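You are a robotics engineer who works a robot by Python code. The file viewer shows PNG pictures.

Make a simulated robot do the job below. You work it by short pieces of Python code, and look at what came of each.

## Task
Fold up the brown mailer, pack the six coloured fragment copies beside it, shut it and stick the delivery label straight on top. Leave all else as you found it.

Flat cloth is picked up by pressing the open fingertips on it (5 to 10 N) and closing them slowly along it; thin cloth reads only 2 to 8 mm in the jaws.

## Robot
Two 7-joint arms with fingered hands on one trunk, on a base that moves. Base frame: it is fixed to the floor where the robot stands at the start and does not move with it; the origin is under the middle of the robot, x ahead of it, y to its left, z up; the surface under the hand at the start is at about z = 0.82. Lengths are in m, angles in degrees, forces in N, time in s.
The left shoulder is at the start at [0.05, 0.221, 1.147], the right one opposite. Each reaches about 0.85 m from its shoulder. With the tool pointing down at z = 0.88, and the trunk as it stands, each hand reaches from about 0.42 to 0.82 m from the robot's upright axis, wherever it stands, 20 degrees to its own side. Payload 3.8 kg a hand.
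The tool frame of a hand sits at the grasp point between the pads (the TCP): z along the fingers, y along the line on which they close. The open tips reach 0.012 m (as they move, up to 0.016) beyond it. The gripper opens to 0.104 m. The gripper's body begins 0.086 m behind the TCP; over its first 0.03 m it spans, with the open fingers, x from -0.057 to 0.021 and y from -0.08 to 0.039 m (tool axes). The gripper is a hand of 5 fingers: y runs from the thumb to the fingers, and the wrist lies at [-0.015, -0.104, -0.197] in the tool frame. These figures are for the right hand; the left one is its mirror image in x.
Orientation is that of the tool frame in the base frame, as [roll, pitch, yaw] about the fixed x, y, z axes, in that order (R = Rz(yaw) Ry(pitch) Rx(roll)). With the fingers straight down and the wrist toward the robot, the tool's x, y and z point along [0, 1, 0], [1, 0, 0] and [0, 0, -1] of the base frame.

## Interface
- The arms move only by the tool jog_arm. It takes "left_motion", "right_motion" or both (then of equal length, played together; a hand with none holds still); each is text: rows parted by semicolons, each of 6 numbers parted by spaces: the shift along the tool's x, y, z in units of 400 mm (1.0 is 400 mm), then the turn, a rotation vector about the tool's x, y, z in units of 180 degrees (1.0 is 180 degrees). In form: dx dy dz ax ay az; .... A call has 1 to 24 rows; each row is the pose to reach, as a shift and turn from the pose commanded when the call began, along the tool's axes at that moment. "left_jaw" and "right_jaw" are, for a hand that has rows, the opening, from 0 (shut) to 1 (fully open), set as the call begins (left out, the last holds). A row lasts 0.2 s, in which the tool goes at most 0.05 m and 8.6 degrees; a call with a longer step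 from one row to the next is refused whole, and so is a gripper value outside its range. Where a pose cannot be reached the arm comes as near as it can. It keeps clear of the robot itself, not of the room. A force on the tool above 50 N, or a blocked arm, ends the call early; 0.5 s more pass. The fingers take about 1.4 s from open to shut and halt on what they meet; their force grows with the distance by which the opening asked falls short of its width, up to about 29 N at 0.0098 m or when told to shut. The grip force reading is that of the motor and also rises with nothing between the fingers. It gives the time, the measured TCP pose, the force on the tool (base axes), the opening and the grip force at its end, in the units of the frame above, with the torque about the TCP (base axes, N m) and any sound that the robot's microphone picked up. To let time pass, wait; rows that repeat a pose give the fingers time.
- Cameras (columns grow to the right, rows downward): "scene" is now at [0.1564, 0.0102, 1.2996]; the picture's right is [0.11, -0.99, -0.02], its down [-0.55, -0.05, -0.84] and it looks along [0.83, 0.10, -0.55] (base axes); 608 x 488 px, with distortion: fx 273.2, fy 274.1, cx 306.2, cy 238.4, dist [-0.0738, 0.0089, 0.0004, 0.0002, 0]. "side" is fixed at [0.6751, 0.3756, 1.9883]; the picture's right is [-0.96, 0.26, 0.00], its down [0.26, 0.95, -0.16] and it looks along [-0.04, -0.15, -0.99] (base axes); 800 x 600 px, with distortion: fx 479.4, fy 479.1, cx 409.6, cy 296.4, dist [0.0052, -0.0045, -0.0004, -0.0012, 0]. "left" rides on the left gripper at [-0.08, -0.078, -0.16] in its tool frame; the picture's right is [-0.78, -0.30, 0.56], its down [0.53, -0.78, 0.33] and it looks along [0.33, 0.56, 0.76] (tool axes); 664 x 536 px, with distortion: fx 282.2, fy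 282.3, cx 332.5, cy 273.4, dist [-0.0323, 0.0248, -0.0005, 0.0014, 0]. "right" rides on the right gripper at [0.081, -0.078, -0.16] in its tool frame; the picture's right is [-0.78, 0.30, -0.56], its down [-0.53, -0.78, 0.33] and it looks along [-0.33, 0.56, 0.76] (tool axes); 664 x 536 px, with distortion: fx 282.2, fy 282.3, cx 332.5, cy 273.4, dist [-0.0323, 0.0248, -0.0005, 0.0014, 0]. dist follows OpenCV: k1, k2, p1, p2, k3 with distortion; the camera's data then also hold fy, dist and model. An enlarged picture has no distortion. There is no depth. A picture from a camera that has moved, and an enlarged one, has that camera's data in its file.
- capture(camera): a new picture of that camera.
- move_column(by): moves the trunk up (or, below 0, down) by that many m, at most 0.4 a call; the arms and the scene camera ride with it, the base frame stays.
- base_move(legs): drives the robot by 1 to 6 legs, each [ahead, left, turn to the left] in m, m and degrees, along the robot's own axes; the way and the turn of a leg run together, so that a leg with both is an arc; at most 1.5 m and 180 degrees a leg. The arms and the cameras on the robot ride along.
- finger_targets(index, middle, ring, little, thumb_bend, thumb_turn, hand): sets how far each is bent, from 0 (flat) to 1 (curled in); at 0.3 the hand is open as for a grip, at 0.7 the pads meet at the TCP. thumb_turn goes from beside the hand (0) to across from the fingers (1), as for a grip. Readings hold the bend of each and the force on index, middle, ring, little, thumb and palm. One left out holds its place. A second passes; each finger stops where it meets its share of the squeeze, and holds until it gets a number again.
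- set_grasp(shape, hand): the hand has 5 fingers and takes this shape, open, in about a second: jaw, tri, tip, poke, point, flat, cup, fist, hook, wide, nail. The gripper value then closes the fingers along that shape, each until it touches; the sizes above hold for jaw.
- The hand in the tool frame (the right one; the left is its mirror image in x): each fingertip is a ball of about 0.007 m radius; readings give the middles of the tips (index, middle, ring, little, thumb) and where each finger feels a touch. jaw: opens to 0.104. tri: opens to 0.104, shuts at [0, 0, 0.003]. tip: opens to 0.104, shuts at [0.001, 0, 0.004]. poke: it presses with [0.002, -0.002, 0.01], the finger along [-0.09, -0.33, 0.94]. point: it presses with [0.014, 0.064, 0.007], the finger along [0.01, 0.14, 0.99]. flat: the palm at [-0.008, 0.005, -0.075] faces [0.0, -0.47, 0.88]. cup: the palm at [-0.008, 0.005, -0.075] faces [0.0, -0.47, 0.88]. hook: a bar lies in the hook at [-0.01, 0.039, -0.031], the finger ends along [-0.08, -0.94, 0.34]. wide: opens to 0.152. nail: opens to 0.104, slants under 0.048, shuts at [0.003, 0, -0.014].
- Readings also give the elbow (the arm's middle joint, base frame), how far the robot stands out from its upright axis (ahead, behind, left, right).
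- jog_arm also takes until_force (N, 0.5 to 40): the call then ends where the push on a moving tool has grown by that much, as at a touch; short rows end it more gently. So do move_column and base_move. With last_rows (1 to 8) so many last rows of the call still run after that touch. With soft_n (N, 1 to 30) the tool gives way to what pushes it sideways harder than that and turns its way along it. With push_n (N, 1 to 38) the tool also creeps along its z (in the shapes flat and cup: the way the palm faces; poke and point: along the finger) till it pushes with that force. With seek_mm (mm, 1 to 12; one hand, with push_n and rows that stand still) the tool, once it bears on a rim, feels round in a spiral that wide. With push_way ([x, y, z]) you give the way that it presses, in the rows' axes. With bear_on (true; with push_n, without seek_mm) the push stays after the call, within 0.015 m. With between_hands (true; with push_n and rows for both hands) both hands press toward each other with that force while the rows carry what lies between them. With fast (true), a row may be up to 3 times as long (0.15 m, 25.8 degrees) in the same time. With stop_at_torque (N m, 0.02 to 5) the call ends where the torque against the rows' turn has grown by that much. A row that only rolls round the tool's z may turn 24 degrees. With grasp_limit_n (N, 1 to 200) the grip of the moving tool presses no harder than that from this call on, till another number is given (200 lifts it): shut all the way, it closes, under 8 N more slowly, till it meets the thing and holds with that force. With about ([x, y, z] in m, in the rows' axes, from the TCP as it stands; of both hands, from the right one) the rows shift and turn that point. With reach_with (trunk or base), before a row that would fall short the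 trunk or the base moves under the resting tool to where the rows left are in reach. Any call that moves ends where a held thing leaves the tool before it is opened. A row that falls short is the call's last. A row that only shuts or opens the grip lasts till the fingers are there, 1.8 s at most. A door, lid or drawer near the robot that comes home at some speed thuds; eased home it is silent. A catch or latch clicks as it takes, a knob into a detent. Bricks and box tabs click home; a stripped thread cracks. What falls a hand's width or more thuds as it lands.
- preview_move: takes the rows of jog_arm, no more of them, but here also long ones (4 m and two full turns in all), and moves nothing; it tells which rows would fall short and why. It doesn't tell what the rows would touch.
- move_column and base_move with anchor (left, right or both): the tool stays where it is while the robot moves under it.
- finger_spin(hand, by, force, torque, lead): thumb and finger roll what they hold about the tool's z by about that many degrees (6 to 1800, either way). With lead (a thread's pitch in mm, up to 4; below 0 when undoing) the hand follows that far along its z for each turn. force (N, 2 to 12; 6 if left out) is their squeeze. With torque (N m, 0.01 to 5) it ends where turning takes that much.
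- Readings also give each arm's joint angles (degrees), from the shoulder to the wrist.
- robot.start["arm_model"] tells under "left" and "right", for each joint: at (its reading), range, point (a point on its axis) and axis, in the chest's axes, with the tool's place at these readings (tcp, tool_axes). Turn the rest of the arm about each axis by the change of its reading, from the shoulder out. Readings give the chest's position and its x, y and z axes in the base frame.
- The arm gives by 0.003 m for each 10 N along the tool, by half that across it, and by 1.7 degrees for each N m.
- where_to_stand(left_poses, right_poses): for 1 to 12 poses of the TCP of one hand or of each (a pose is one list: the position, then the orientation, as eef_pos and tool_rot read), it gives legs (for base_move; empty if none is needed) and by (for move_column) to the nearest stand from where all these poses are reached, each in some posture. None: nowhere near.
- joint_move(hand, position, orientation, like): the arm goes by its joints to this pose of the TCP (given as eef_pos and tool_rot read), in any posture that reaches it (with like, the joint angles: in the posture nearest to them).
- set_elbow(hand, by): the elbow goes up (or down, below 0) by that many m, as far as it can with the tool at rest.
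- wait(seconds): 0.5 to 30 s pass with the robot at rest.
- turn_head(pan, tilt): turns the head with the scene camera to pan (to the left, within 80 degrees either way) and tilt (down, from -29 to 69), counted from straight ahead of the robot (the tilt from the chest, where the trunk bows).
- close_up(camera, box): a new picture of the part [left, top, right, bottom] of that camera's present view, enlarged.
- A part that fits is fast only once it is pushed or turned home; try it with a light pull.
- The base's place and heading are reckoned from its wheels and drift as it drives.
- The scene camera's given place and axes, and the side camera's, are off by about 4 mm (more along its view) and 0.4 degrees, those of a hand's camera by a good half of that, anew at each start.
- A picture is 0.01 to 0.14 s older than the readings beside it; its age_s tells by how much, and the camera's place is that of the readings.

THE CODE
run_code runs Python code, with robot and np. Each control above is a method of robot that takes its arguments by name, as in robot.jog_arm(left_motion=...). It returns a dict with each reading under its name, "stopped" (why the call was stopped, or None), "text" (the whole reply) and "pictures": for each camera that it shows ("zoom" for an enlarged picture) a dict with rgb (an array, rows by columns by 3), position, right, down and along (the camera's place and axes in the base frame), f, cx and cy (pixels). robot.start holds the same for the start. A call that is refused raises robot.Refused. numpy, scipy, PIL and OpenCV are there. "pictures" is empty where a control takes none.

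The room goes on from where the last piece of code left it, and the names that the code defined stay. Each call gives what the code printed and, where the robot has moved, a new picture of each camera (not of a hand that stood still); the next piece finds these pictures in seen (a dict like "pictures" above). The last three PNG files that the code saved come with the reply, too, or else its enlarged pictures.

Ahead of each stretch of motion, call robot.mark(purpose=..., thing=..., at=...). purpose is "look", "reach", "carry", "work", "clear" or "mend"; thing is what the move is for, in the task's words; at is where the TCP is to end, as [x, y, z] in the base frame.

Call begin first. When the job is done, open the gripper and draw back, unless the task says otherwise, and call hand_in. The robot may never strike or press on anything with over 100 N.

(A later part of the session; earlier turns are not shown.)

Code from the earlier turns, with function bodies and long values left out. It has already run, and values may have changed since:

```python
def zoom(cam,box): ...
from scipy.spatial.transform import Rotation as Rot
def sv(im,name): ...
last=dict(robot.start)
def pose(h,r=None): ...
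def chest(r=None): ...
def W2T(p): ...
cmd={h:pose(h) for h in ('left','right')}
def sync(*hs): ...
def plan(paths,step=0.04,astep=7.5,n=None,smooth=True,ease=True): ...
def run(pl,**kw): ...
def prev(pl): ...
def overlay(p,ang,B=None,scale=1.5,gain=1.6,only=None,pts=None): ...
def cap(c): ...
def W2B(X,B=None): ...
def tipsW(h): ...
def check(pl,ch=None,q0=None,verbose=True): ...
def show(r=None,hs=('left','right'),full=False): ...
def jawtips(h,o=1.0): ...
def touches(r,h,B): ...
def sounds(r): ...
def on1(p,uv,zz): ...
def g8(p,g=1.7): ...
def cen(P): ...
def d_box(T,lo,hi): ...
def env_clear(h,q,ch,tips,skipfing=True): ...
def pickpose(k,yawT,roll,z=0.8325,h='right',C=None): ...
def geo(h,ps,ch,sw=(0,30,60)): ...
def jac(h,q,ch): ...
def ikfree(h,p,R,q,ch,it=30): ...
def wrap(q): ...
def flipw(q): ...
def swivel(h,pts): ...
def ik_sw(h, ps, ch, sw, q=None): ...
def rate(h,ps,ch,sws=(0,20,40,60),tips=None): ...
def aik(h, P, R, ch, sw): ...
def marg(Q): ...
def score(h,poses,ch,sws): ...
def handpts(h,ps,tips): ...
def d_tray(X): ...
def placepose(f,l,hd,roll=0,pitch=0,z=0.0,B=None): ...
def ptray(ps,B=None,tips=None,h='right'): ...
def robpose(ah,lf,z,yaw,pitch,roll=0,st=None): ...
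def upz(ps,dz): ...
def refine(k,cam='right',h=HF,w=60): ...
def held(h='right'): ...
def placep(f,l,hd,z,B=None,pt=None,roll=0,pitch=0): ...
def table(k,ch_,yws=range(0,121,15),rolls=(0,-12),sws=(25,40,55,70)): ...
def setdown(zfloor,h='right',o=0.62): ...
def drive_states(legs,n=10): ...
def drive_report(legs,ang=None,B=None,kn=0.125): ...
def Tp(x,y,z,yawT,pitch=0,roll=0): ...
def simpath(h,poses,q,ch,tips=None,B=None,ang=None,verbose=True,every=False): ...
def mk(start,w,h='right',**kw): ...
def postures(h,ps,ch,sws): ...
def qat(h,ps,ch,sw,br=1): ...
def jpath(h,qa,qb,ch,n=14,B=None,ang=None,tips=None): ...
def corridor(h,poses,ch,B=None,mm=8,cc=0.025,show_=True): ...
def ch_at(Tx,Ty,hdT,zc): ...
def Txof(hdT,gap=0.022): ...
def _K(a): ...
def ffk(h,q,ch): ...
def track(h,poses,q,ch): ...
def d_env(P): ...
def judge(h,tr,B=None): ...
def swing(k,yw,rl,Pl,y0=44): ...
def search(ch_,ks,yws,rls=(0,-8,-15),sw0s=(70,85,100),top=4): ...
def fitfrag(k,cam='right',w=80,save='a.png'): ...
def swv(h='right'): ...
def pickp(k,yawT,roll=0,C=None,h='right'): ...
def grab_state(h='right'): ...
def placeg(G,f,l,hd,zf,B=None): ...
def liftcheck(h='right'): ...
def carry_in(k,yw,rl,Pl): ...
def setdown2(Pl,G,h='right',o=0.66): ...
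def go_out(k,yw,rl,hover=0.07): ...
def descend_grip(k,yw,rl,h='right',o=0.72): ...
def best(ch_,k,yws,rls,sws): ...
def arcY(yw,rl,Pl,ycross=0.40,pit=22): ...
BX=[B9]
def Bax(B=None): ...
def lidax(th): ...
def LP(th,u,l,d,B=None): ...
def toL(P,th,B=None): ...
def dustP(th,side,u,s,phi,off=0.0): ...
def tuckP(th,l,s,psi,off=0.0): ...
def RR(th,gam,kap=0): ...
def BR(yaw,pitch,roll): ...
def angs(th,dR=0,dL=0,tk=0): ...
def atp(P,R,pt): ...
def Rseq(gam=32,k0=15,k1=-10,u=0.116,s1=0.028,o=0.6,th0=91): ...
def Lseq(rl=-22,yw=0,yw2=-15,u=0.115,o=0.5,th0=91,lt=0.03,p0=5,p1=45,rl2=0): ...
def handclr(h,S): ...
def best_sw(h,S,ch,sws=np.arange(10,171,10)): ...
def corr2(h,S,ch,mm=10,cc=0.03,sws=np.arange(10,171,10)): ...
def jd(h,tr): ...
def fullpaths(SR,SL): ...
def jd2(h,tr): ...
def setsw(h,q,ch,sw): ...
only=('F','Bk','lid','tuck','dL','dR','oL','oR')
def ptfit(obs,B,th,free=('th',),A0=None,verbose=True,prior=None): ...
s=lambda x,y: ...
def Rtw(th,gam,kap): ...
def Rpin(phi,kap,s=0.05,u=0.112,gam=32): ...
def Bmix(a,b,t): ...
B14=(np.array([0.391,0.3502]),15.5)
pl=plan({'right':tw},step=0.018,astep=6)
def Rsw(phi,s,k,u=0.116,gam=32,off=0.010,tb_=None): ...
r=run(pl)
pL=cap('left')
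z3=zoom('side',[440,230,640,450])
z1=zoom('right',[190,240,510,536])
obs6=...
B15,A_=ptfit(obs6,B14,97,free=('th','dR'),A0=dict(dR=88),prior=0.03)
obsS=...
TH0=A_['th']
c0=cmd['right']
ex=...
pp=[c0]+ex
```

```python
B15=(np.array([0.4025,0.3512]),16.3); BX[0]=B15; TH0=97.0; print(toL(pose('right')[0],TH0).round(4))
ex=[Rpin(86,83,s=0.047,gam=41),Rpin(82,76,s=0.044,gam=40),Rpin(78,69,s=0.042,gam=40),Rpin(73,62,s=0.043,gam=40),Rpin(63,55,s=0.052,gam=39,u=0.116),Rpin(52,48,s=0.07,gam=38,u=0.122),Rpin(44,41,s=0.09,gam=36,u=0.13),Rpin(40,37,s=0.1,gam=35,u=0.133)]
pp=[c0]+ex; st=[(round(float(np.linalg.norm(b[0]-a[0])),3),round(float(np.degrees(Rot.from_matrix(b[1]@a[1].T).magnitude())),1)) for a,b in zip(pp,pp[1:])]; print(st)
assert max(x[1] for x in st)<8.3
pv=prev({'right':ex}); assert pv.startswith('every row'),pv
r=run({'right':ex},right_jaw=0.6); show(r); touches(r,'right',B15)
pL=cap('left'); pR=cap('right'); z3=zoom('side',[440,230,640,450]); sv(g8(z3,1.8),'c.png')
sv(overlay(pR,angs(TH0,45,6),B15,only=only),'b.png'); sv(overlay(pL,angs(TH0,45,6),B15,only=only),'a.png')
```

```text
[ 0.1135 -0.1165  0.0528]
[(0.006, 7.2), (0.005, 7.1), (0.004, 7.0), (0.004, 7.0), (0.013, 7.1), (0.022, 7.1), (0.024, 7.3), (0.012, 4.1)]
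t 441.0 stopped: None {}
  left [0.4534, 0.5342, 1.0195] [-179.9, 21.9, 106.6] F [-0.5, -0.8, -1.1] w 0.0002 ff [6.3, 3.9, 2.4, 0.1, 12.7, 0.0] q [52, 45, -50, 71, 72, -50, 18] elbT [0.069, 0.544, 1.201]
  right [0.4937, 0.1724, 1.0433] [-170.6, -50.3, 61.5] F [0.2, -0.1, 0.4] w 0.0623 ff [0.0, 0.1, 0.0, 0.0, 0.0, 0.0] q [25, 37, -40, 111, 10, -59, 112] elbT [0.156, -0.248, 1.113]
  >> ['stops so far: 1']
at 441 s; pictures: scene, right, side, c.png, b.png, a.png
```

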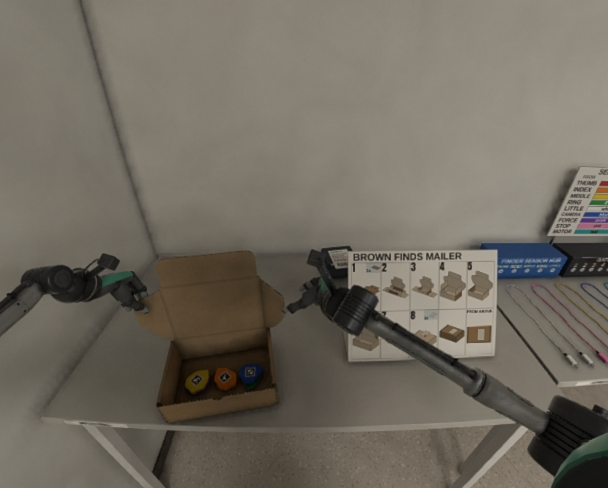

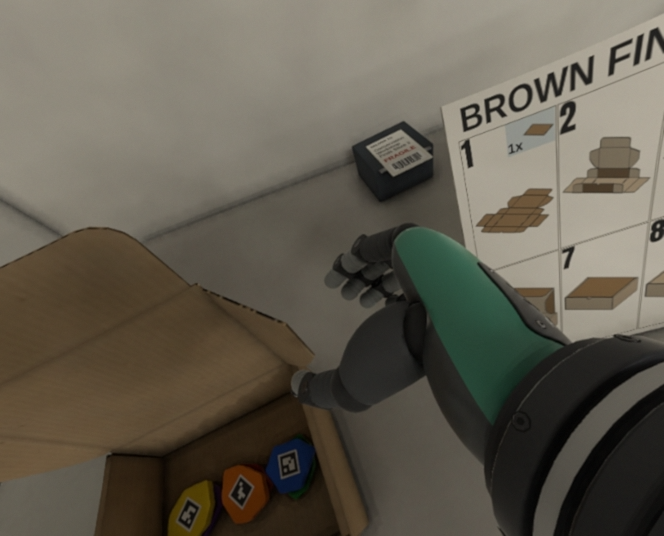

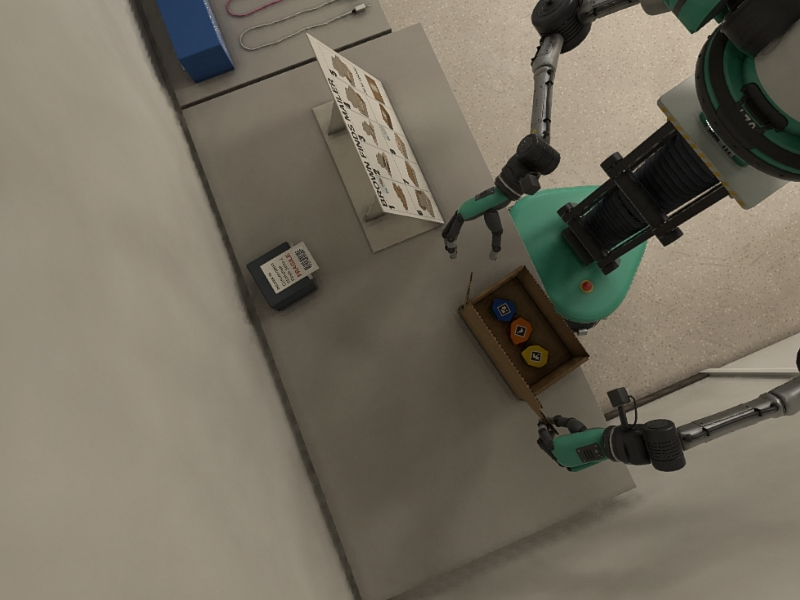

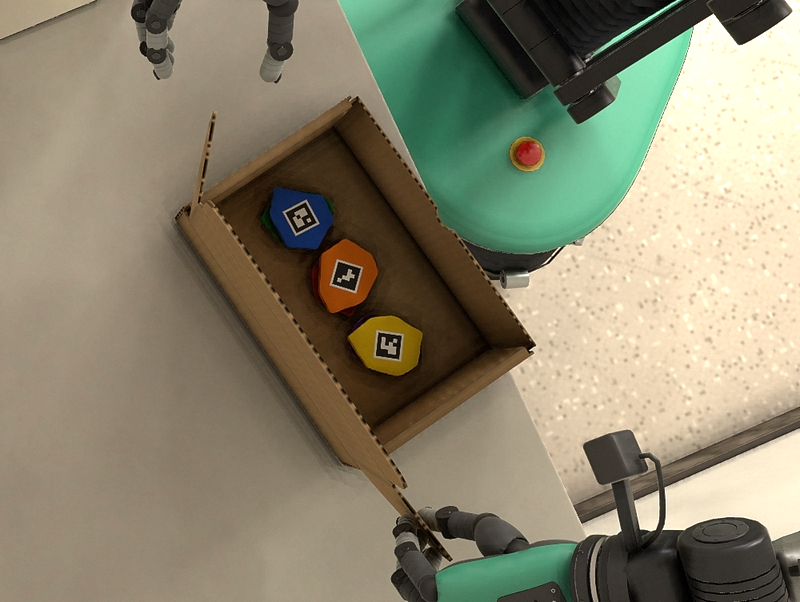

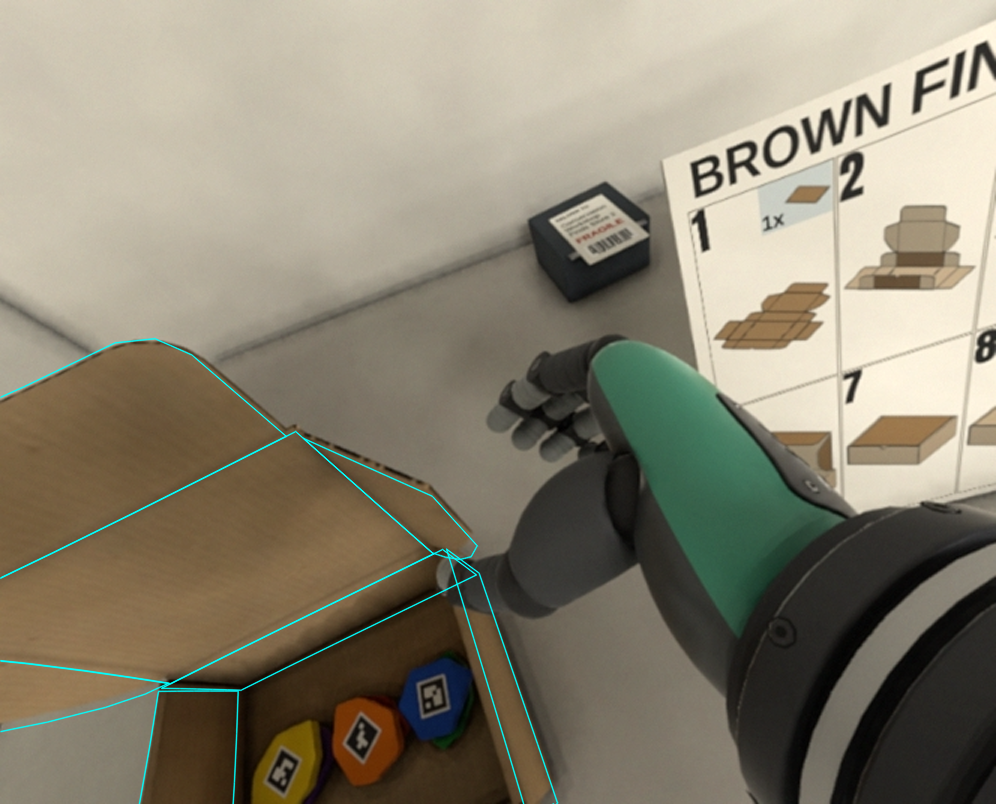

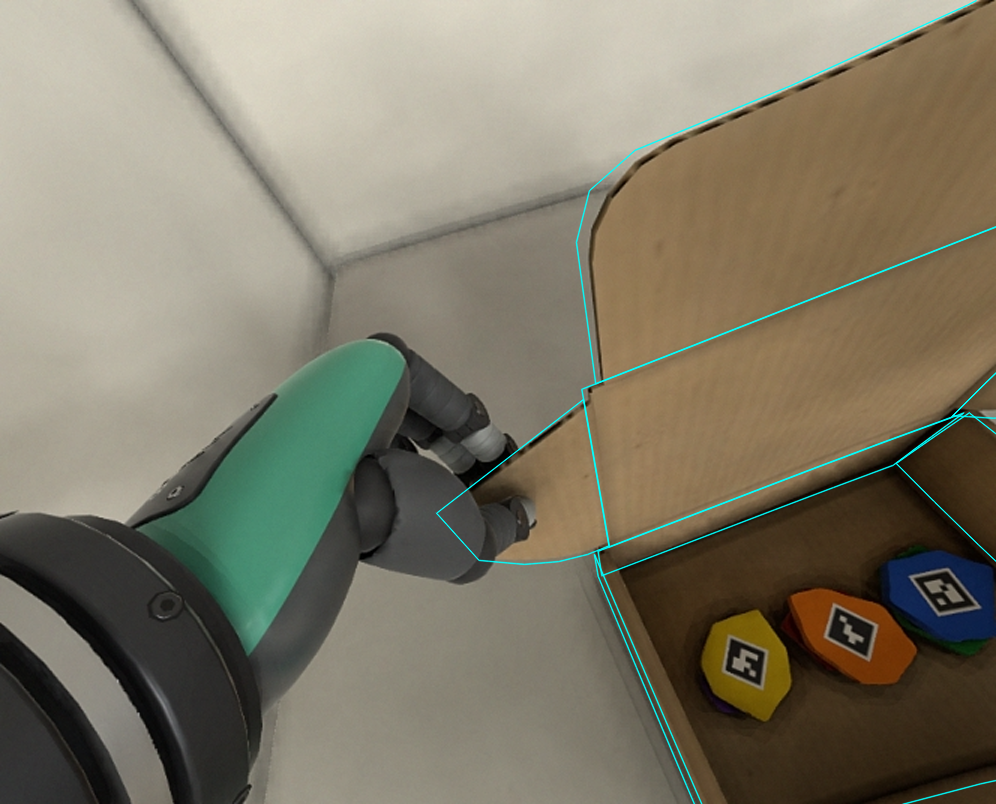

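```python
s15=lambda x,y:(np.array([x,y])+0.5)/1.5-0.5
obs7=[(pR,s15(293,427),('lid',0.164,-0.1175,0)),(pR,s15(428,484),('dR',0.132,0.0725,0)),(pR,s15(161,684),('b',0.085,0.130,0.083)),(pR,s15(243,688),('b',0.083,0.121,0.003)),
      (pL,s15(588,392),('lid',0.164,0.1175,0)),(pL,s15(602,386),('lid',0.164,0.112,0)),(pL,s15(597,553),('b',0.085,0.130,0.083))]
B16,A_=ptfit(obs7,B15,96,free=('th','dR'),A0=dict(dR=45),prior=0.03)
obsS=[(z3,(533,351),('b',-0.085,0.130,0.083)),(z3,(349,97),('b',-0.085,-0.130,0.083)),(z3,(198,203),('lid',0.164,-0.1175,0)),(z3,(448,560),('dL',0.132,0.0725,0)),(z3,(357,467),('b',0.085,0.130,0.083)),(z3,(176,218),('b',0.085,-0.130,0.083)),(z3,(214,113),('dR',0.132,0.0725,0))]
ptfit(obsS,B16,97,free=('th','dL','dR'),A0=dict(dR=45),prior=0.03)
BX[0]=B16; TH0=A_['th']; sync('right'); tb=np.array(last['right_fingertips'])[4]
def Rth(l,d,k,u=0.116,gam=32): return atp(LP(TH0,u,l,d),Rtw(TH0,gam,k),tb)
print(toL(tipsW('right')[4],TH0).round(4))
way=[Rth(-0.198,0.062,29,0.126,34),Rth(-0.187,0.047,24,0.118),Rth(-0.168,0.046,20),Rth(-0.15,0.046,16),Rth(-0.135,0.046,12),Rth(-0.122,0.046,9)]
handclr('right',[dict(ps=p,A=angs(TH0,f,6),o=0.6) for p,f in zip(way,(45,45,52,66,82,97))])
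pl=plan({'right':way},step=0.018,astep=6); print(len(pl['right']),prev(pl)[:30]); simpath('right',pl['right'],np.array(last['right_joint angles']),chest(),B=B16,ang=angs(TH0,97),tips=jawtips('right',0.6));
```

```text
[0.4096 0.3487] 18.04 {'th': 95.2, 'dR': 46.8, 'dL': 0.0, 'tk': 0.0} res mm [[1.8, -2.3], [2.2, 1.2], [-3.2, 4.2], [3.0, -2.9], [-0.1, 0.1], [-0.2, 0.1], [-2.8, -1.8]]
[0.4042 0.3581] 18.75 {'th': 94.4, 'dR': 46.6, 'dL': 2.7, 'tk': 0.0} res mm [[-2.8, 2.1], [-5.2, 0.3], [-0.9, -0.2], [1.2, 1.6], [5.1, 4.3], [2.3, -7.7], [0.2, -1.1]]
[ 0.1341 -0.1667  0.1026]
   [0.559 0.092 1.032] wr [ 0.42 -0.04  1.15] {'dR': (22, 'thumb')}
   [0.572 0.109 1.023] wr [ 0.44 -0.04  1.13] {'dR': (10, 'thumb')}
   [0.57  0.13  1.021] wr [ 0.45 -0.02  1.13] {'dR': (3, 'thumb')}
   [0.568 0.151 1.021] wr [ 0.46 -0.01  1.13] {'dR': (2, 'thumb')}
   [0.565 0.168 1.021] wr [ 0.47 -0.    1.12] {'dR': (2, 'thumb')}
   [0.563 0.183 1.02 ] wr [0.47 0.01 1.12] {'dR': (1, 'thumb'), 'lid': (26, 'f0')}
10 every row is in reach
right fi
  10 rows {'card': (0.033, 'f3', 3), 'box': (0.002, 'thumb/dR', 9), 'lim': (34, 4, 0), 'dq': (-9, '', 8)} q [48, 34, -59, 78, 67, -26, 60] sw [130, 128, 125, 123, 122, 121, 120, 118, 117, 117] 117
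at 441 s; pictures: scene, side
```

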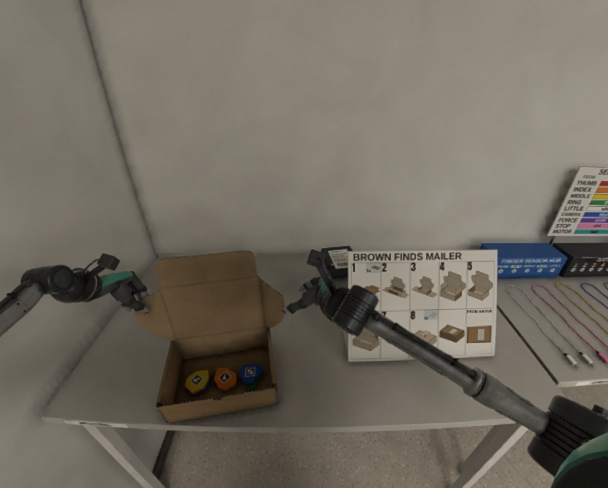

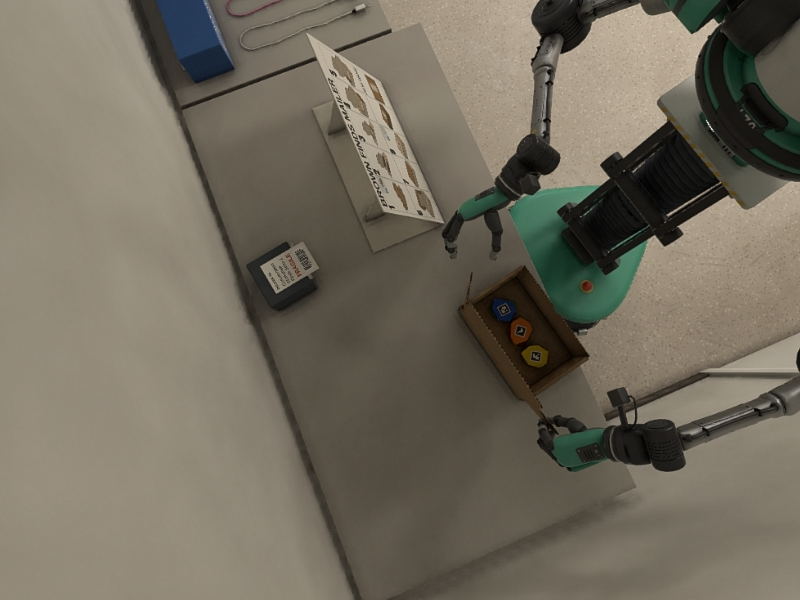

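```python
robot.mark(purpose='work',thing='right side flap of the mailer lid',at=way[-1][0].round(3).tolist())
r=run(pl); show(r); touches(r,'right',B16); print(swv('right'))
pL=cap('left'); pR=cap('right'); z3=zoom('side',[440,230,640,450]); sv(g8(z3,1.8),'c.png')
sv(overlay(pR,angs(TH0,97,3),B16,only=only),'b.png')
```

```text
t 443.5 stopped: None {}
  left [0.4534, 0.5361, 1.0201] [-179.9, 21.9, 106.6] F [-0.1, 1.3, 1.0] w 0.0002 ff [6.4, 3.7, 2.5, 0.0, 12.3, 0.0] q [52, 45, -50, 71, 72, -50, 18] elbT [0.072, 0.545, 1.204]
  right [0.5345, 0.2533, 1.0208] [-170.7, -56.8, 91.4] F [0.1, -1.5, 1.0] w 0.0614 ff [0.0, 0.1, 0.0, 0.0, 1.8, 0.0] q [48, 33, -58, 78, 66, -26, 60] elbT [0.23, -0.211, 1.161]
  >> ['stops so far: 1']
  touch right 4 [ 0.0482 -0.112   0.1997] 1.8
117
at 444 s; pictures: scene, right, side, c.png, b.png
```

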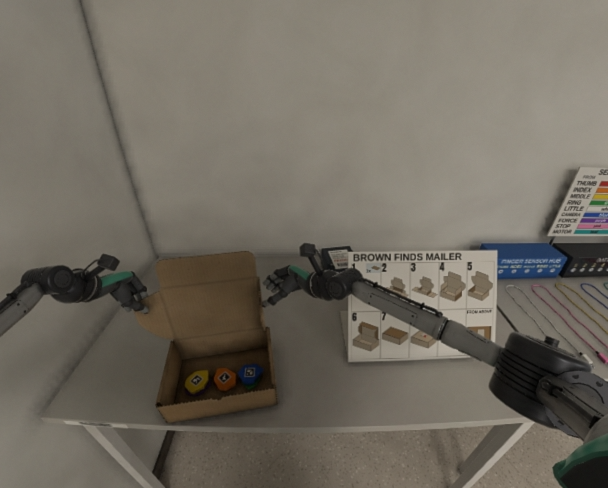

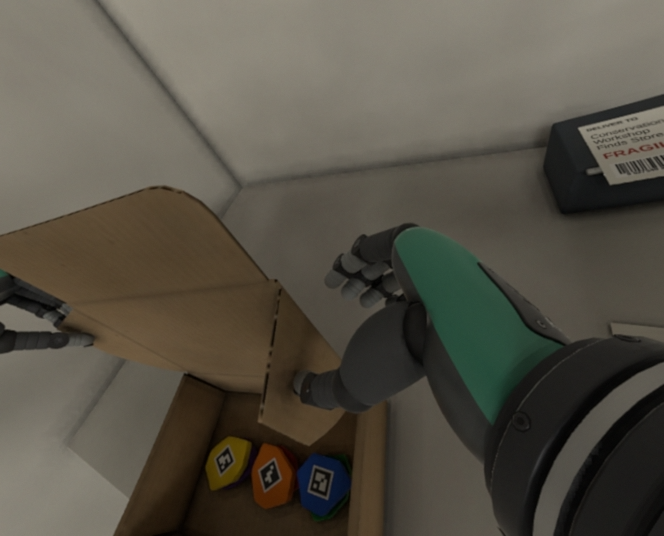

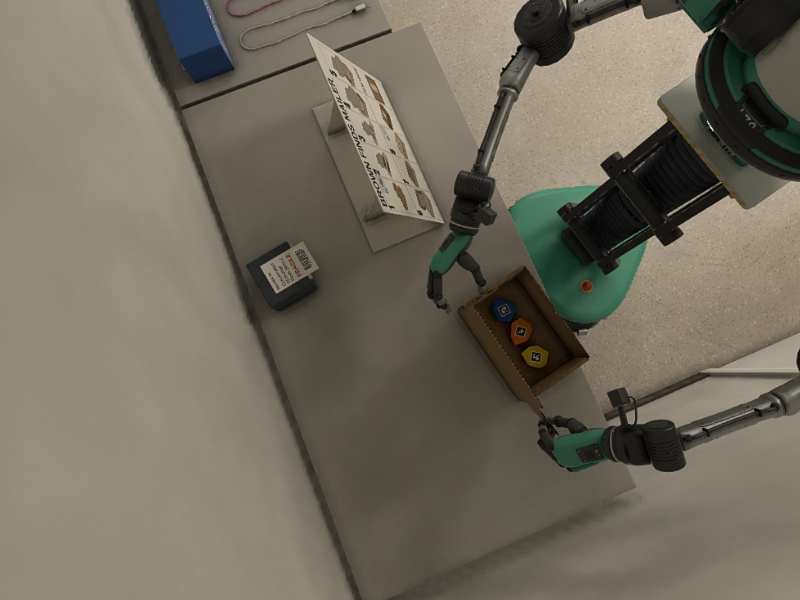

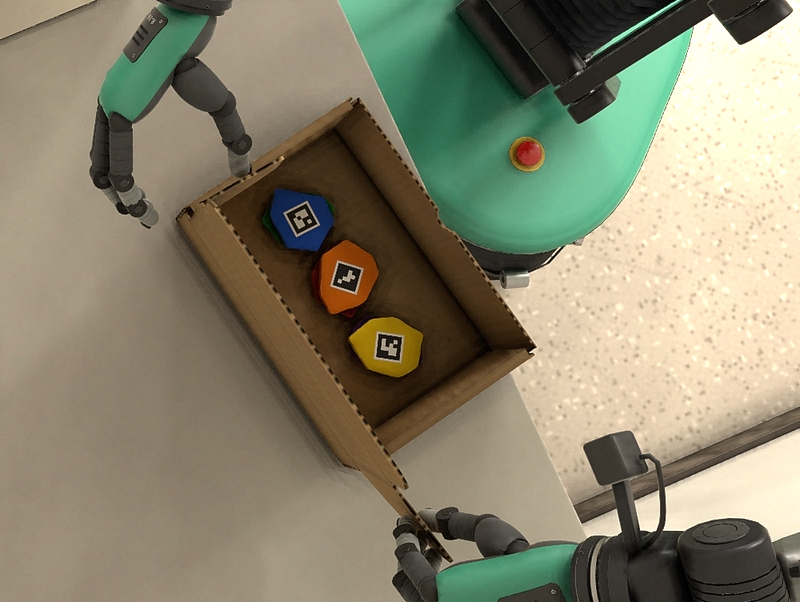

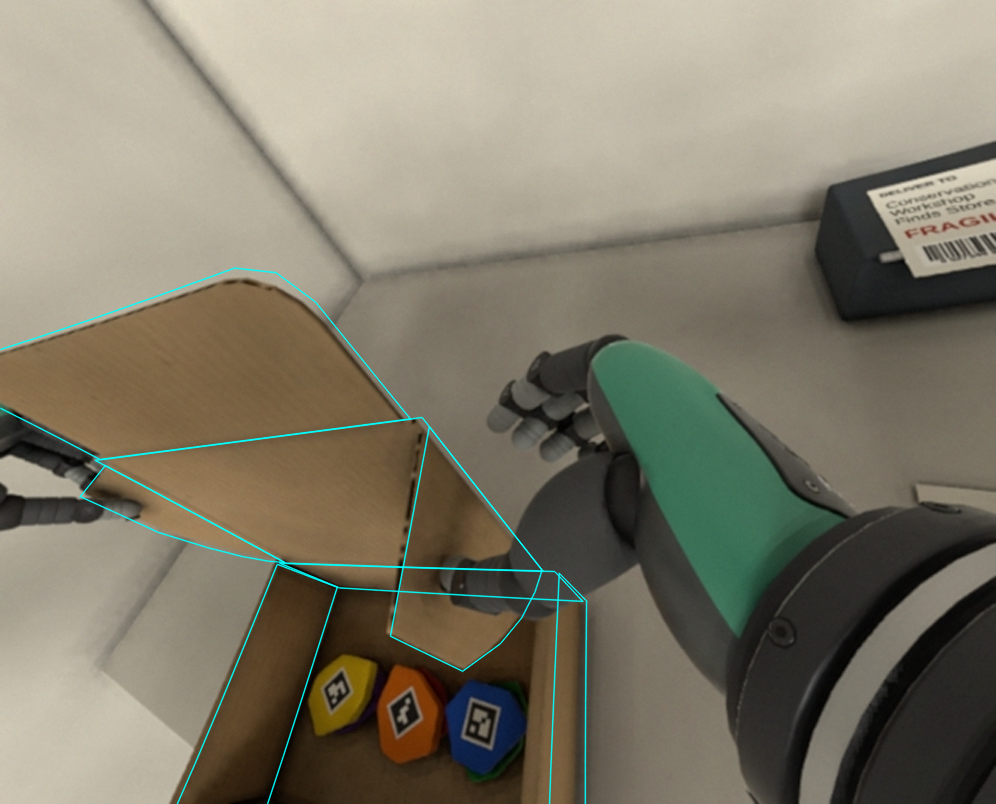

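```python
B17=(B16[0]+Bax()[:2,:2]@np.array([-0.002,0.002]),17.9); BX[0]=B17; TH0=95.0
print(toL(tipsW('right'),TH0).round(4)); sync('right')
def Rq(l,d,k=0,u=0.116,th=None): th=th or TH0; return atp(LP(th,u,l,d),RR(th,32,0) if k==0 else Rtw(th,32,k),(0,0,0.0035))
print(toL(cmd['right'][0],TH0).round(4))
wayA=[Rq(-0.119,0.010,6),Rq(-0.108,0.014,3),Rq(-0.100,0.017,1),Rq(-0.096,0.017,0)]
wayB=[Rq(-0.094,0.014),Rq(-0.092,0.010),Rq(-0.090,0.006),Rq(-0.089,0.003),Rq(-0.089,0.0015),Rq(-0.089,0.0015),Rq(-0.089,0.0015)]
pv=prev({'right':wayA+wayB}); assert pv.startswith('every row'),pv
r=run({'right':wayA},right_jaw=0.38); show(r); touches(r,'right',B17); print(toL(tipsW('right'),TH0).round(4))
if not r['stopped'] and last['right_finger forces'][4]>0.8:
    r=run({'right':wayB},right_jaw=0.0,grasp_limit_n=18); show(r); touches(r,'right',B17); print(toL(tipsW('right'),TH0).round(4),sounds(r))
pR=cap('right'); z3=zoom('side',[440,230,640,450]); sv(g8(z3,1.8),'c.png')
sv(overlay(pR,angs(TH0,176,3),B17,only=only),'b.png')
```

```text
[[ 0.1205 -0.1299 -0.0345]
 [ 0.107  -0.1394 -0.0326]
 [ 0.0953 -0.1517 -0.0315]
 [ 0.088  -0.1701 -0.0308]
 [ 0.1151 -0.1239  0.0424]]
[ 0.1179 -0.1312  0.0046]
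t 444.9 stopped: None {}
  left [0.4534, 0.5362, 1.0202] [180.0, 21.9, 106.7] F [-1.4, 2.2, 0.3] w 0.0002 ff [6.5, 3.8, 2.6, 0.0, 12.6, 0.1] q [52, 45, -50, 71, 72, -50, 18] elbT [0.072, 0.545, 1.204]
  right [0.5128, 0.2799, 1.0222] [-170.8, -57.8, 100.0] F [1.0, -0.9, 0.1] w 0.0517 ff [0.0, 0.1, 0.1, 0.0, 1.0, 0.1] q [49, 30, -58, 73, 83, -29, 40] elbT [0.234, -0.189, 1.159]
  >> ['stops so far: 1']
  touch right 4 [ 0.0421 -0.0899  0.2037] 1.0
[[ 0.121  -0.0923 -0.0106]
 [ 0.1072 -0.1025 -0.0099]
 [ 0.0951 -0.1128 -0.0109]
 [ 0.089  -0.1325 -0.0117]
 [ 0.1156 -0.0955  0.0572]]
t 446.9 stopped: None {}
  left [0.4544, 0.5344, 1.0194] [-179.9, 21.9, 106.6] F [0.0, -0.1, 0.1] w 0.0002 ff [5.9, 3.7, 2.9, 0.0, 12.9, 0.1] q [52, 45, -50, 71, 72, -50, 18] elbT [0.072, 0.545, 1.204]
  right [0.5273, 0.2909, 1.0206] [-170.9, -57.8, 99.8] F [1.1, -0.3, -0.5] w 0.017 ff [3.4, 0.9, 0.0, 0.0, 3.2, 0.0] q [50, 26, -58, 68, 85, -30, 36] elbT [0.241, -0.176, 1.161]
  >> ['stops so far: 1']
  touch right 0 [ 0.1001 -0.0873  0.2036] 3.4
  touch right 1 [ 0.0981 -0.0964  0.189 ] 0.9
  touch right 4 [ 0.0839 -0.0889  0.202 ] 3.2
[[ 0.1211 -0.0886 -0.009 ]
 [ 0.1069 -0.0963 -0.0099]
 [ 0.0954 -0.1075 -0.0145]
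 [ 0.0877 -0.1265 -0.0089]
 [ 0.1167 -0.0908  0.0182]] ["right joints allow a turn about the tool's z of: [80.0, 0.0]", 'stops so far: 1']
at 447 s; pictures: scene, right, side, c.png, b.png
```

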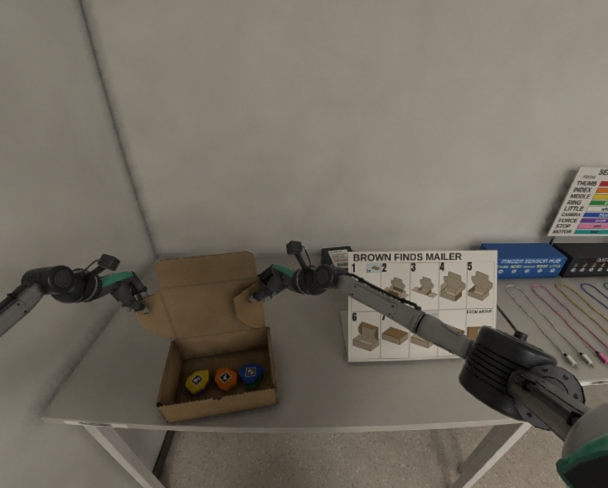

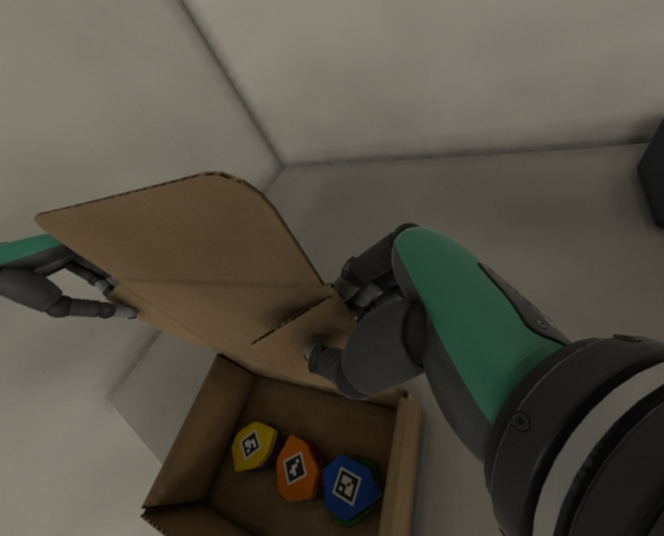

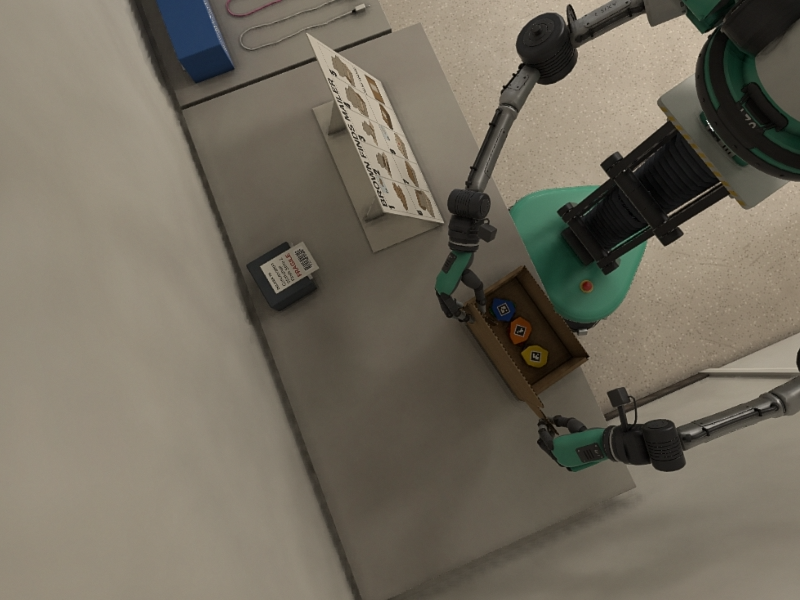

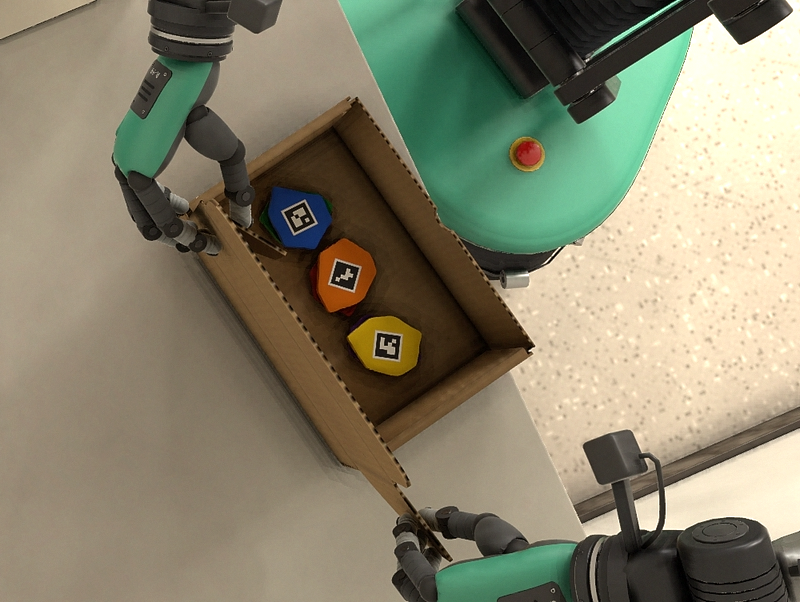

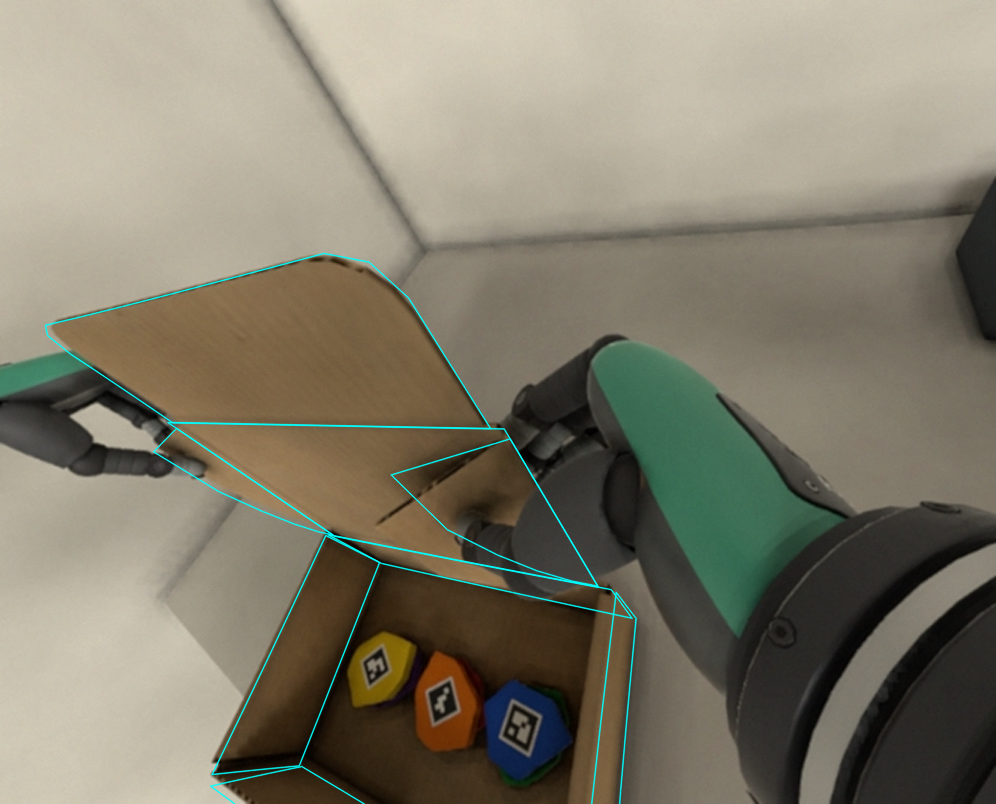

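```python
sync(); ch=chest(); TH0=95.0
cL=cmd['left']; cR=cmd['right']
def rel(ps,th):   # pose in lid axes
    A=Bax()@np.array(lidax(th)).T; return toL(ps[0],th),A.T@ps[1]
def absl(rp,th):
    A=Bax()@np.array(lidax(th)).T; return LP(th,*rp[0]),A@rp[1]
rL=rel(cL,TH0); rR=rel(cR,TH0); print(rL[0].round(4),rR[0].round(4))
def Ltw(a,b=None):
    b=a if b is None else b; c=np.array([0,0.1175,0]); Ra=Rot.from_euler('x',a,degrees=True).as_matrix(); Rb=Rot.from_euler('x',b,degrees=True).as_matrix()
    return c+Ra@(rL[0]-c),Rb@rL[1]
print(np.linalg.det(np.array(lidax(90))),Ltw(90)[0].round(4))
SLq=[dict(ps=absl(Ltw(a,b),th),A=angs(th,172,a+3),o=0.03) for a,b,th in ((25,25,94),(50,49,92),(75,71,88),(95,88,80),(96,88,68),(96,88,56),(96,88,46))]
handclr('left',SLq); corr2('left',SLq,ch)
tr=track('left',mk(cL,[e['ps'] for e in SLq],h='left',step=0.025),np.array(last['left_joint angles']),ch); print(jd2('left',tr))
for x in tr[::2]+tr[-1:]: print('   ',np.round(W2T(x[5]),2),np.round(x[0]).astype(int),int(swivel('left',[0,x[1],0,x[2],0,x[3]])),np.round(W2T(x[2]),2))
for sw in (None,140,150):
    q=np.array(last['right_joint angles']); q=q if sw is None else setsw('right',q,ch,sw)
    tr=track('right',mk(cR,[absl(rR,th) for th in (80,65,50,36,23)],h='right',astep=5),q,ch); print(sw,jd2('right',tr),np.round(tr[-1][0]))
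```

```text
[ 0.1173  0.1609 -0.0056] [ 1.181e-01 -9.320e-02 -1.000e-04]
1.0 [0.1173 0.1231 0.0434]
   [0.498 0.468 1.021] wr [0.36 0.47 1.2 ] {'dL': (-8, 'thumb'), 'lid': (30, 'f0')}
   [0.479 0.455 1.021] wr [0.35 0.4  1.19] {'dL': (-8, 'thumb'), 'lid': (30, 'f0')}
   [0.463 0.436 1.019] wr [0.35 0.33 1.18] {'dL': (-8, 'thumb'), 'lid': (30, 'f0')}
   [0.448 0.418 1.011] wr [0.35 0.28 1.16] {'dL': (-8, 'thumb'), 'lid': (29, 'f0')}
   [0.427 0.413 0.995] wr [0.3  0.27 1.12] {'dL': (-8, 'thumb'), 'lid': (29, 'f0')}
   [0.41  0.41  0.976] wr [0.26 0.27 1.06] {'dL': (-8, 'thumb'), 'lid': (29, 'f0')}
   [0.399 0.408 0.957] wr [0.24 0.26 1.01] {'dL': (-8, 'thumb'), 'oL': (14, 'f3'), 'iL': (16, 'f3'), 'F': (29, 'f3'), 'lid': (29, 'f0')}
   [0.5  0.47 1.02] sssssBBBBBBBBB--- d 0.48 [[86, 55, -104, 90, 51, -41, 87], [49, 51, -54, 90, 41, -56, 68], [31, 33, -21, 90, 28, -67, 49]]
   [0.48 0.45 1.02] sssssBBBBB------- d 0.45 [[87, 51, -106, 98, 37, -65, 121], [50, 48, -60, 98, 22, -75, 101], [29, 30, -28, 98, 5, -81, 80]]
   [0.46 0.44 1.02] sssssBBBB-------B d 0.45 [[86, 42, -107, 98, 37, -85, 145], [54, 41, -68, 98, 15, -95, 126], [32, 26, -37, 98, -8, -96, 105]]
   [0.45 0.42 1.01] sssss+++B-wwww-BB d 0.46 [[84, 34, -109, 96, 38, -98, 167], [55, 35, -73, 96, 12, -107, 148], [33, 22, -43, 96, -15, -106, 126]]
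   [0.43 0.41 1.  ] sssss++www----BBB d 0.43 [[80, 36, -113, 103, 25, -100, -178], [49, 38, -77, 103, 0, -105, 160], [24, 26, -46, 103, -25, -100, 138]]
   [0.41 0.41 0.98] sssssB-wwwwwBBBBB d 0.43 [[74, 35, -117, 103, 12, -103, -165], [44, 39, -81, 103, -13, -103, 172], [17, 28, -49, 103, -37, -94, 152]]
   [0.4  0.41 0.96] sssssswwwww+++BBB d 0.45 [[69, 32, -120, 99, 2, -107, -155], [40, 37, -85, 99, -24, -102, -177], [13, 28, -52, 99, -47, -90, 165]]
{'cl': 0.131, 'lim': -1, 'j': 7, 'dq': 15, 'err': 0.0, 'd': 0.53, 'sw': (111, 126), 'q6': 49}
    [0.51 0.47 1.02] [ 52  47 -50  74  68 -50  26] 113 [0.06 0.55 1.2 ]
    [0.5  0.47 1.02] [ 49  50 -52  86  48 -52  56] 111 [0.05 0.56 1.2 ]
    [0.49 0.46 1.02] [ 46  50 -52  94  32 -62  79] 112 [0.04 0.56 1.19]
    [0.48 0.46 1.02] [ 45  46 -52  98  20 -75  96] 115 [0.05 0.54 1.18]
    [0.47 0.44 1.02] [ 44  41 -54  99  11 -88 110] 118 [0.06 0.52 1.17]
    [0.46 0.43 1.02] [  43   34  -55   98    4 -100  123] 122 [0.08 0.5  1.15]
    [0.45 0.42 1.01] [  41   30  -56   97   -4 -107  136] 126 [0.08 0.48 1.13]
    [0.42 0.41 0.99] [  33   34  -60  104  -17 -102  152] 125 [0.04 0.49 1.12]
    [0.4  0.41 0.96] [ 27  35 -66 101 -32 -98 169] 124 [0.02 0.49 1.1 ]
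    [0.4  0.41 0.96] [ 26  35 -67  99 -36 -97 174] 124 [0.01 0.49 1.1 ]
None {'cl': 0.11, 'lim': 49, 'j': 2, 'dq': 11, 'err': 0.0, 'd': 0.57, 'sw': (100, 120), 'q6': 4} [ 38.  26. -85.  59.  50.  62.  24.]
140 {'cl': 0.11, 'lim': 16, 'j': 2, 'dq': 19, 'err': 0.0, 'd': 0.57, 'sw': (-179, 175), 'q6': 14} [   9.   -6.    1.   59.  127.  -63. -113.]
150 {'cl': 0.11, 'lim': 15, 'j': 2, 'dq': 17, 'err': 0.0, 'd': 0.57, 'sw': (-177, 177), 'q6': 19} [   9.   -7.    2.   59.  126.  -64. -112.]
at 447 s; pictures: none, as the robot has not moved
```

```python
pL=cap('left'); pR=cap('right')
z1=zoom('left',[360,220,664,465]); z2=zoom('right',[90,260,440,536])
sv(overlay(z1,angs(TH0,172,0),B17,only=only,gain=1.8),'a.png'); sv(overlay(z2,angs(TH0,172,0),B17,only=only,gain=1.8),'b.png')
```

```text
at 447 s; pictures: a.png, b.png
```

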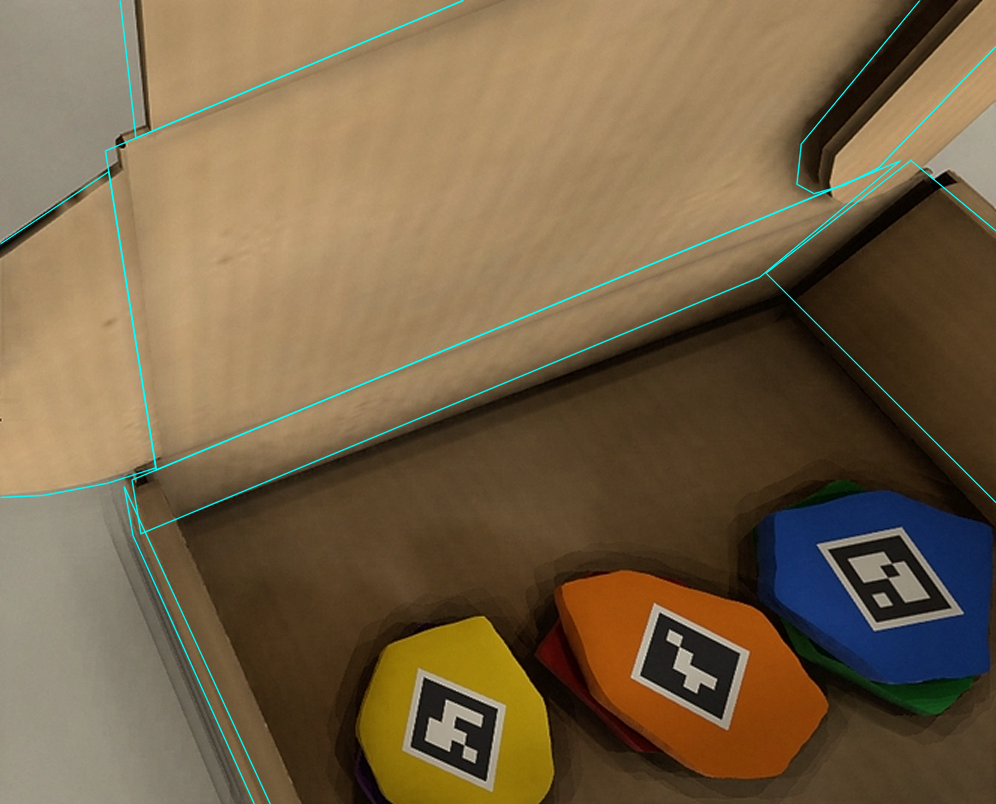

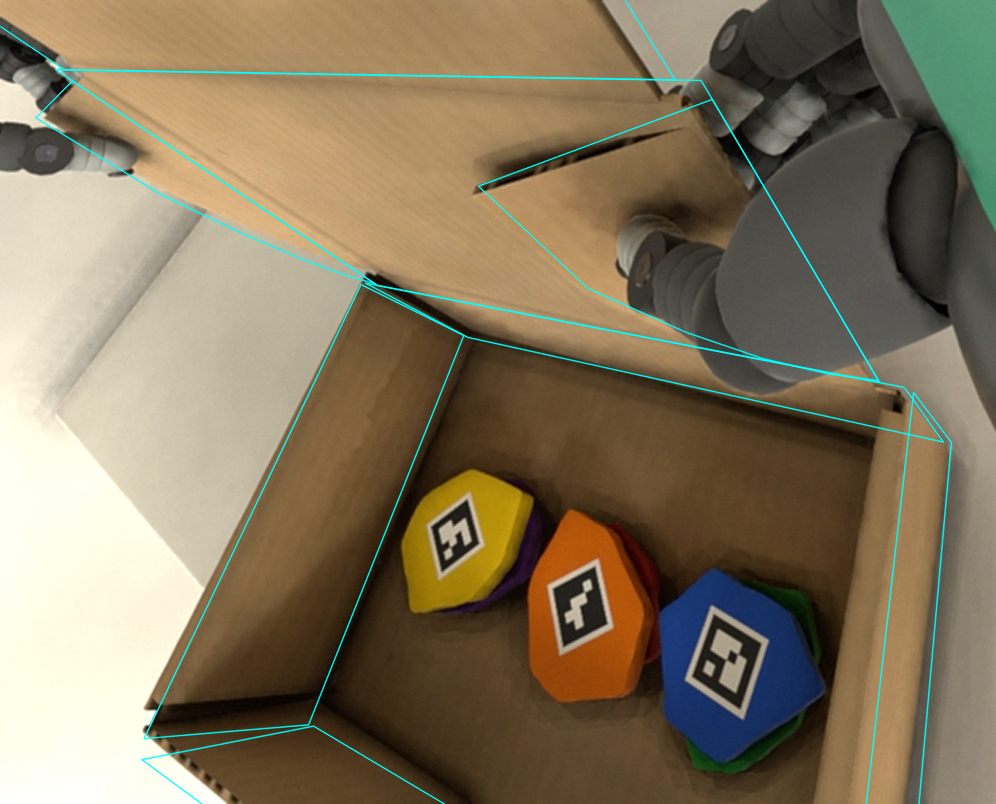

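```python
obs8=[(z1,s15(118,141),('lid',0.164,0.1175,0)),(z1,s15(147,130),('lid',0.164,0.112,0)),(z1,s15(121,167),('lid',0.158,0.1175,0)),(z1,s15(153,465),('lid',0.001,0.1175,0)),(z1,s15(930,172),('lid',0.0,-0.1255,0)),
      (z2,s15(684,100),('lid',0.164,-0.1175,0)),(z2,s15(662,97),('lid',0.164,-0.112,0)),(z2,s15(878,389),('lid',0.001,-0.1175,0)),(z2,s15(900,396),('lid',0,-0.1255,0)),(z2,s15(372,274),('lid',0,0.1255,0))]
B18,A_=ptfit(obs8,B17,95,free=('th',),prior=0.03); BX[0]=B18
print(toL(pose('right')[0],A_['th']).round(4),toL(pose('left')[0],A_['th']).round(4))
for nm,uv,z_ in (('left wall front top outer',s15(147,707),0.903),('front wall top left',s15(146,730),0.903),('floor front-left',s15(322,700),0.823),('floor back-left',s15(472,340),0.823),('floor back-right',s15(875,445),0.823)):
    print(nm,W2B(on1(z2,uv,z_),B18).round(4))
```

```text
[0.4056 0.3509] 16.18 {'th': 94.4, 'dR': 0.0, 'dL': 0.0, 'tk': 0.0} res mm [[-1.0, 0.3], [-0.7, 0.1], [-1.1, -0.6], [1.0, -1.9], [-5.3, -0.2], [2.8, 1.6], [2.0, 1.9], [0.8, 2.8], [2.0, 2.7], [-1.2, 1.9]]
[ 0.1184 -0.0916 -0.0051] [ 0.117   0.1626 -0.003 ]
left wall front top outer [-0.0802  0.1299  0.083 ]
front wall top left [-0.0854  0.1248  0.083 ]
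floor front-left [-0.0778  0.1213  0.003 ]
floor back-left [0.0807 0.1213 0.003 ]
floor back-right [ 0.0816 -0.0986  0.003 ]
at 447 s; pictures: none, as the robot has not moved
```

```python
B19=(B18[0]+Bax(B18)[:2,0]*0.002,16.3); BX[0]=B19; TH0=95.5; sync()
cL=cmd['left']; cR=cmd['right']; rL=rel(cL,TH0); rR=rel(cR,TH0); print(rL[0].round(4),rR[0].round(4))
way=[absl(Ltw(a,b),TH0) for a,b in ((15,16),(32,32),(52,48),(72,62),(90,74))]
pl=plan({'left':way},step=0.016,astep=7); pv=prev(pl); assert pv.startswith('every row'),pv
simpath('left',pl['left'],np.array(last['left_joint angles']),chest(),B=B19,ang=angs(TH0,172,45),tips=jawtips('left',0.03)); check(pl)
robot.mark(purpose='work',thing='left side flap of the mailer lid',at=way[-1][0].round(3).tolist())
r=run(pl); show(r); touches(r,'left',B19); touches(r,'right',B19); print(swv('left'))
pR=cap('right'); z3=zoom('side',[440,230,640,450]); sv(g8(z3,1.8),'c.png'); sv(overlay(pR,angs(TH0,172,90),B19,only=only),'b.png')
```

```text
[0.1169 0.1624 0.0008] [ 0.1182 -0.0918 -0.0007]
  12 rows {'box': (-0.008, 'thumb/dL', 3), 'lim': (13, 6, 11), 'dq': (-14, '', 1)} q [52, 29, -57, 88, 11, -102, 115] sw [114, 112, 111, 111, 112, 113, 114, 116, 118, 120, 121, 122] 122
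12 rows {'ik_left': (-0.0, 11, 0.0), 'lim_left': (12.951, 11), 'wall': (0.128, 2, 'left', 'elbow'), 'backwall': (0.397, 11, 'right', 'f2'), 'card': (0.089, 11, 'right', 'j6'), 'table': (0.243, 0, 'left', 'thenar'), 'hands': (0.153, 11, 'j6', 'cam')} {'left': [52, 29, -57, 88, 11, -102, 115]}
t 450.2 stopped: None {}
  left [0.4251, 0.4786, 1.0238] [175.9, 17.0, 179.4] F [-1.5, 2.9, -2.0] w 0.0002 ff [9.7, 3.4, 0.0, 0.0, 9.4, 0.1] q [50, 28, -55, 88, 10, -102, 114] elbT [0.111, 0.48, 1.167]
  right [0.5251, 0.2896, 1.0208] [-170.9, -57.8, 99.8] F [1.4, -3.5, -0.9] w 0.0 ff [12.4, 5.3, 0.1, 0.0, 16.8, 0.0] q [50, 26, -58, 68, 85, -30, 36] elbT [0.243, -0.174, 1.16]
  >> ['stops so far: 1']
  touch left 0 [0.0601 0.1173 0.2023] 9.7
  touch left 1 [0.0436 0.1164 0.1979] 3.4
  touch left 4 [0.0504 0.1156 0.201 ] 9.4
  touch right 0 [ 0.0929 -0.0851  0.2043] 12.4
  touch right 1 [ 0.0915 -0.0952  0.1895] 5.3
  touch right 4 [ 0.0857 -0.0899  0.2003] 16.8
124
at 450 s; pictures: scene, right, left, side, c.png, b.png
```

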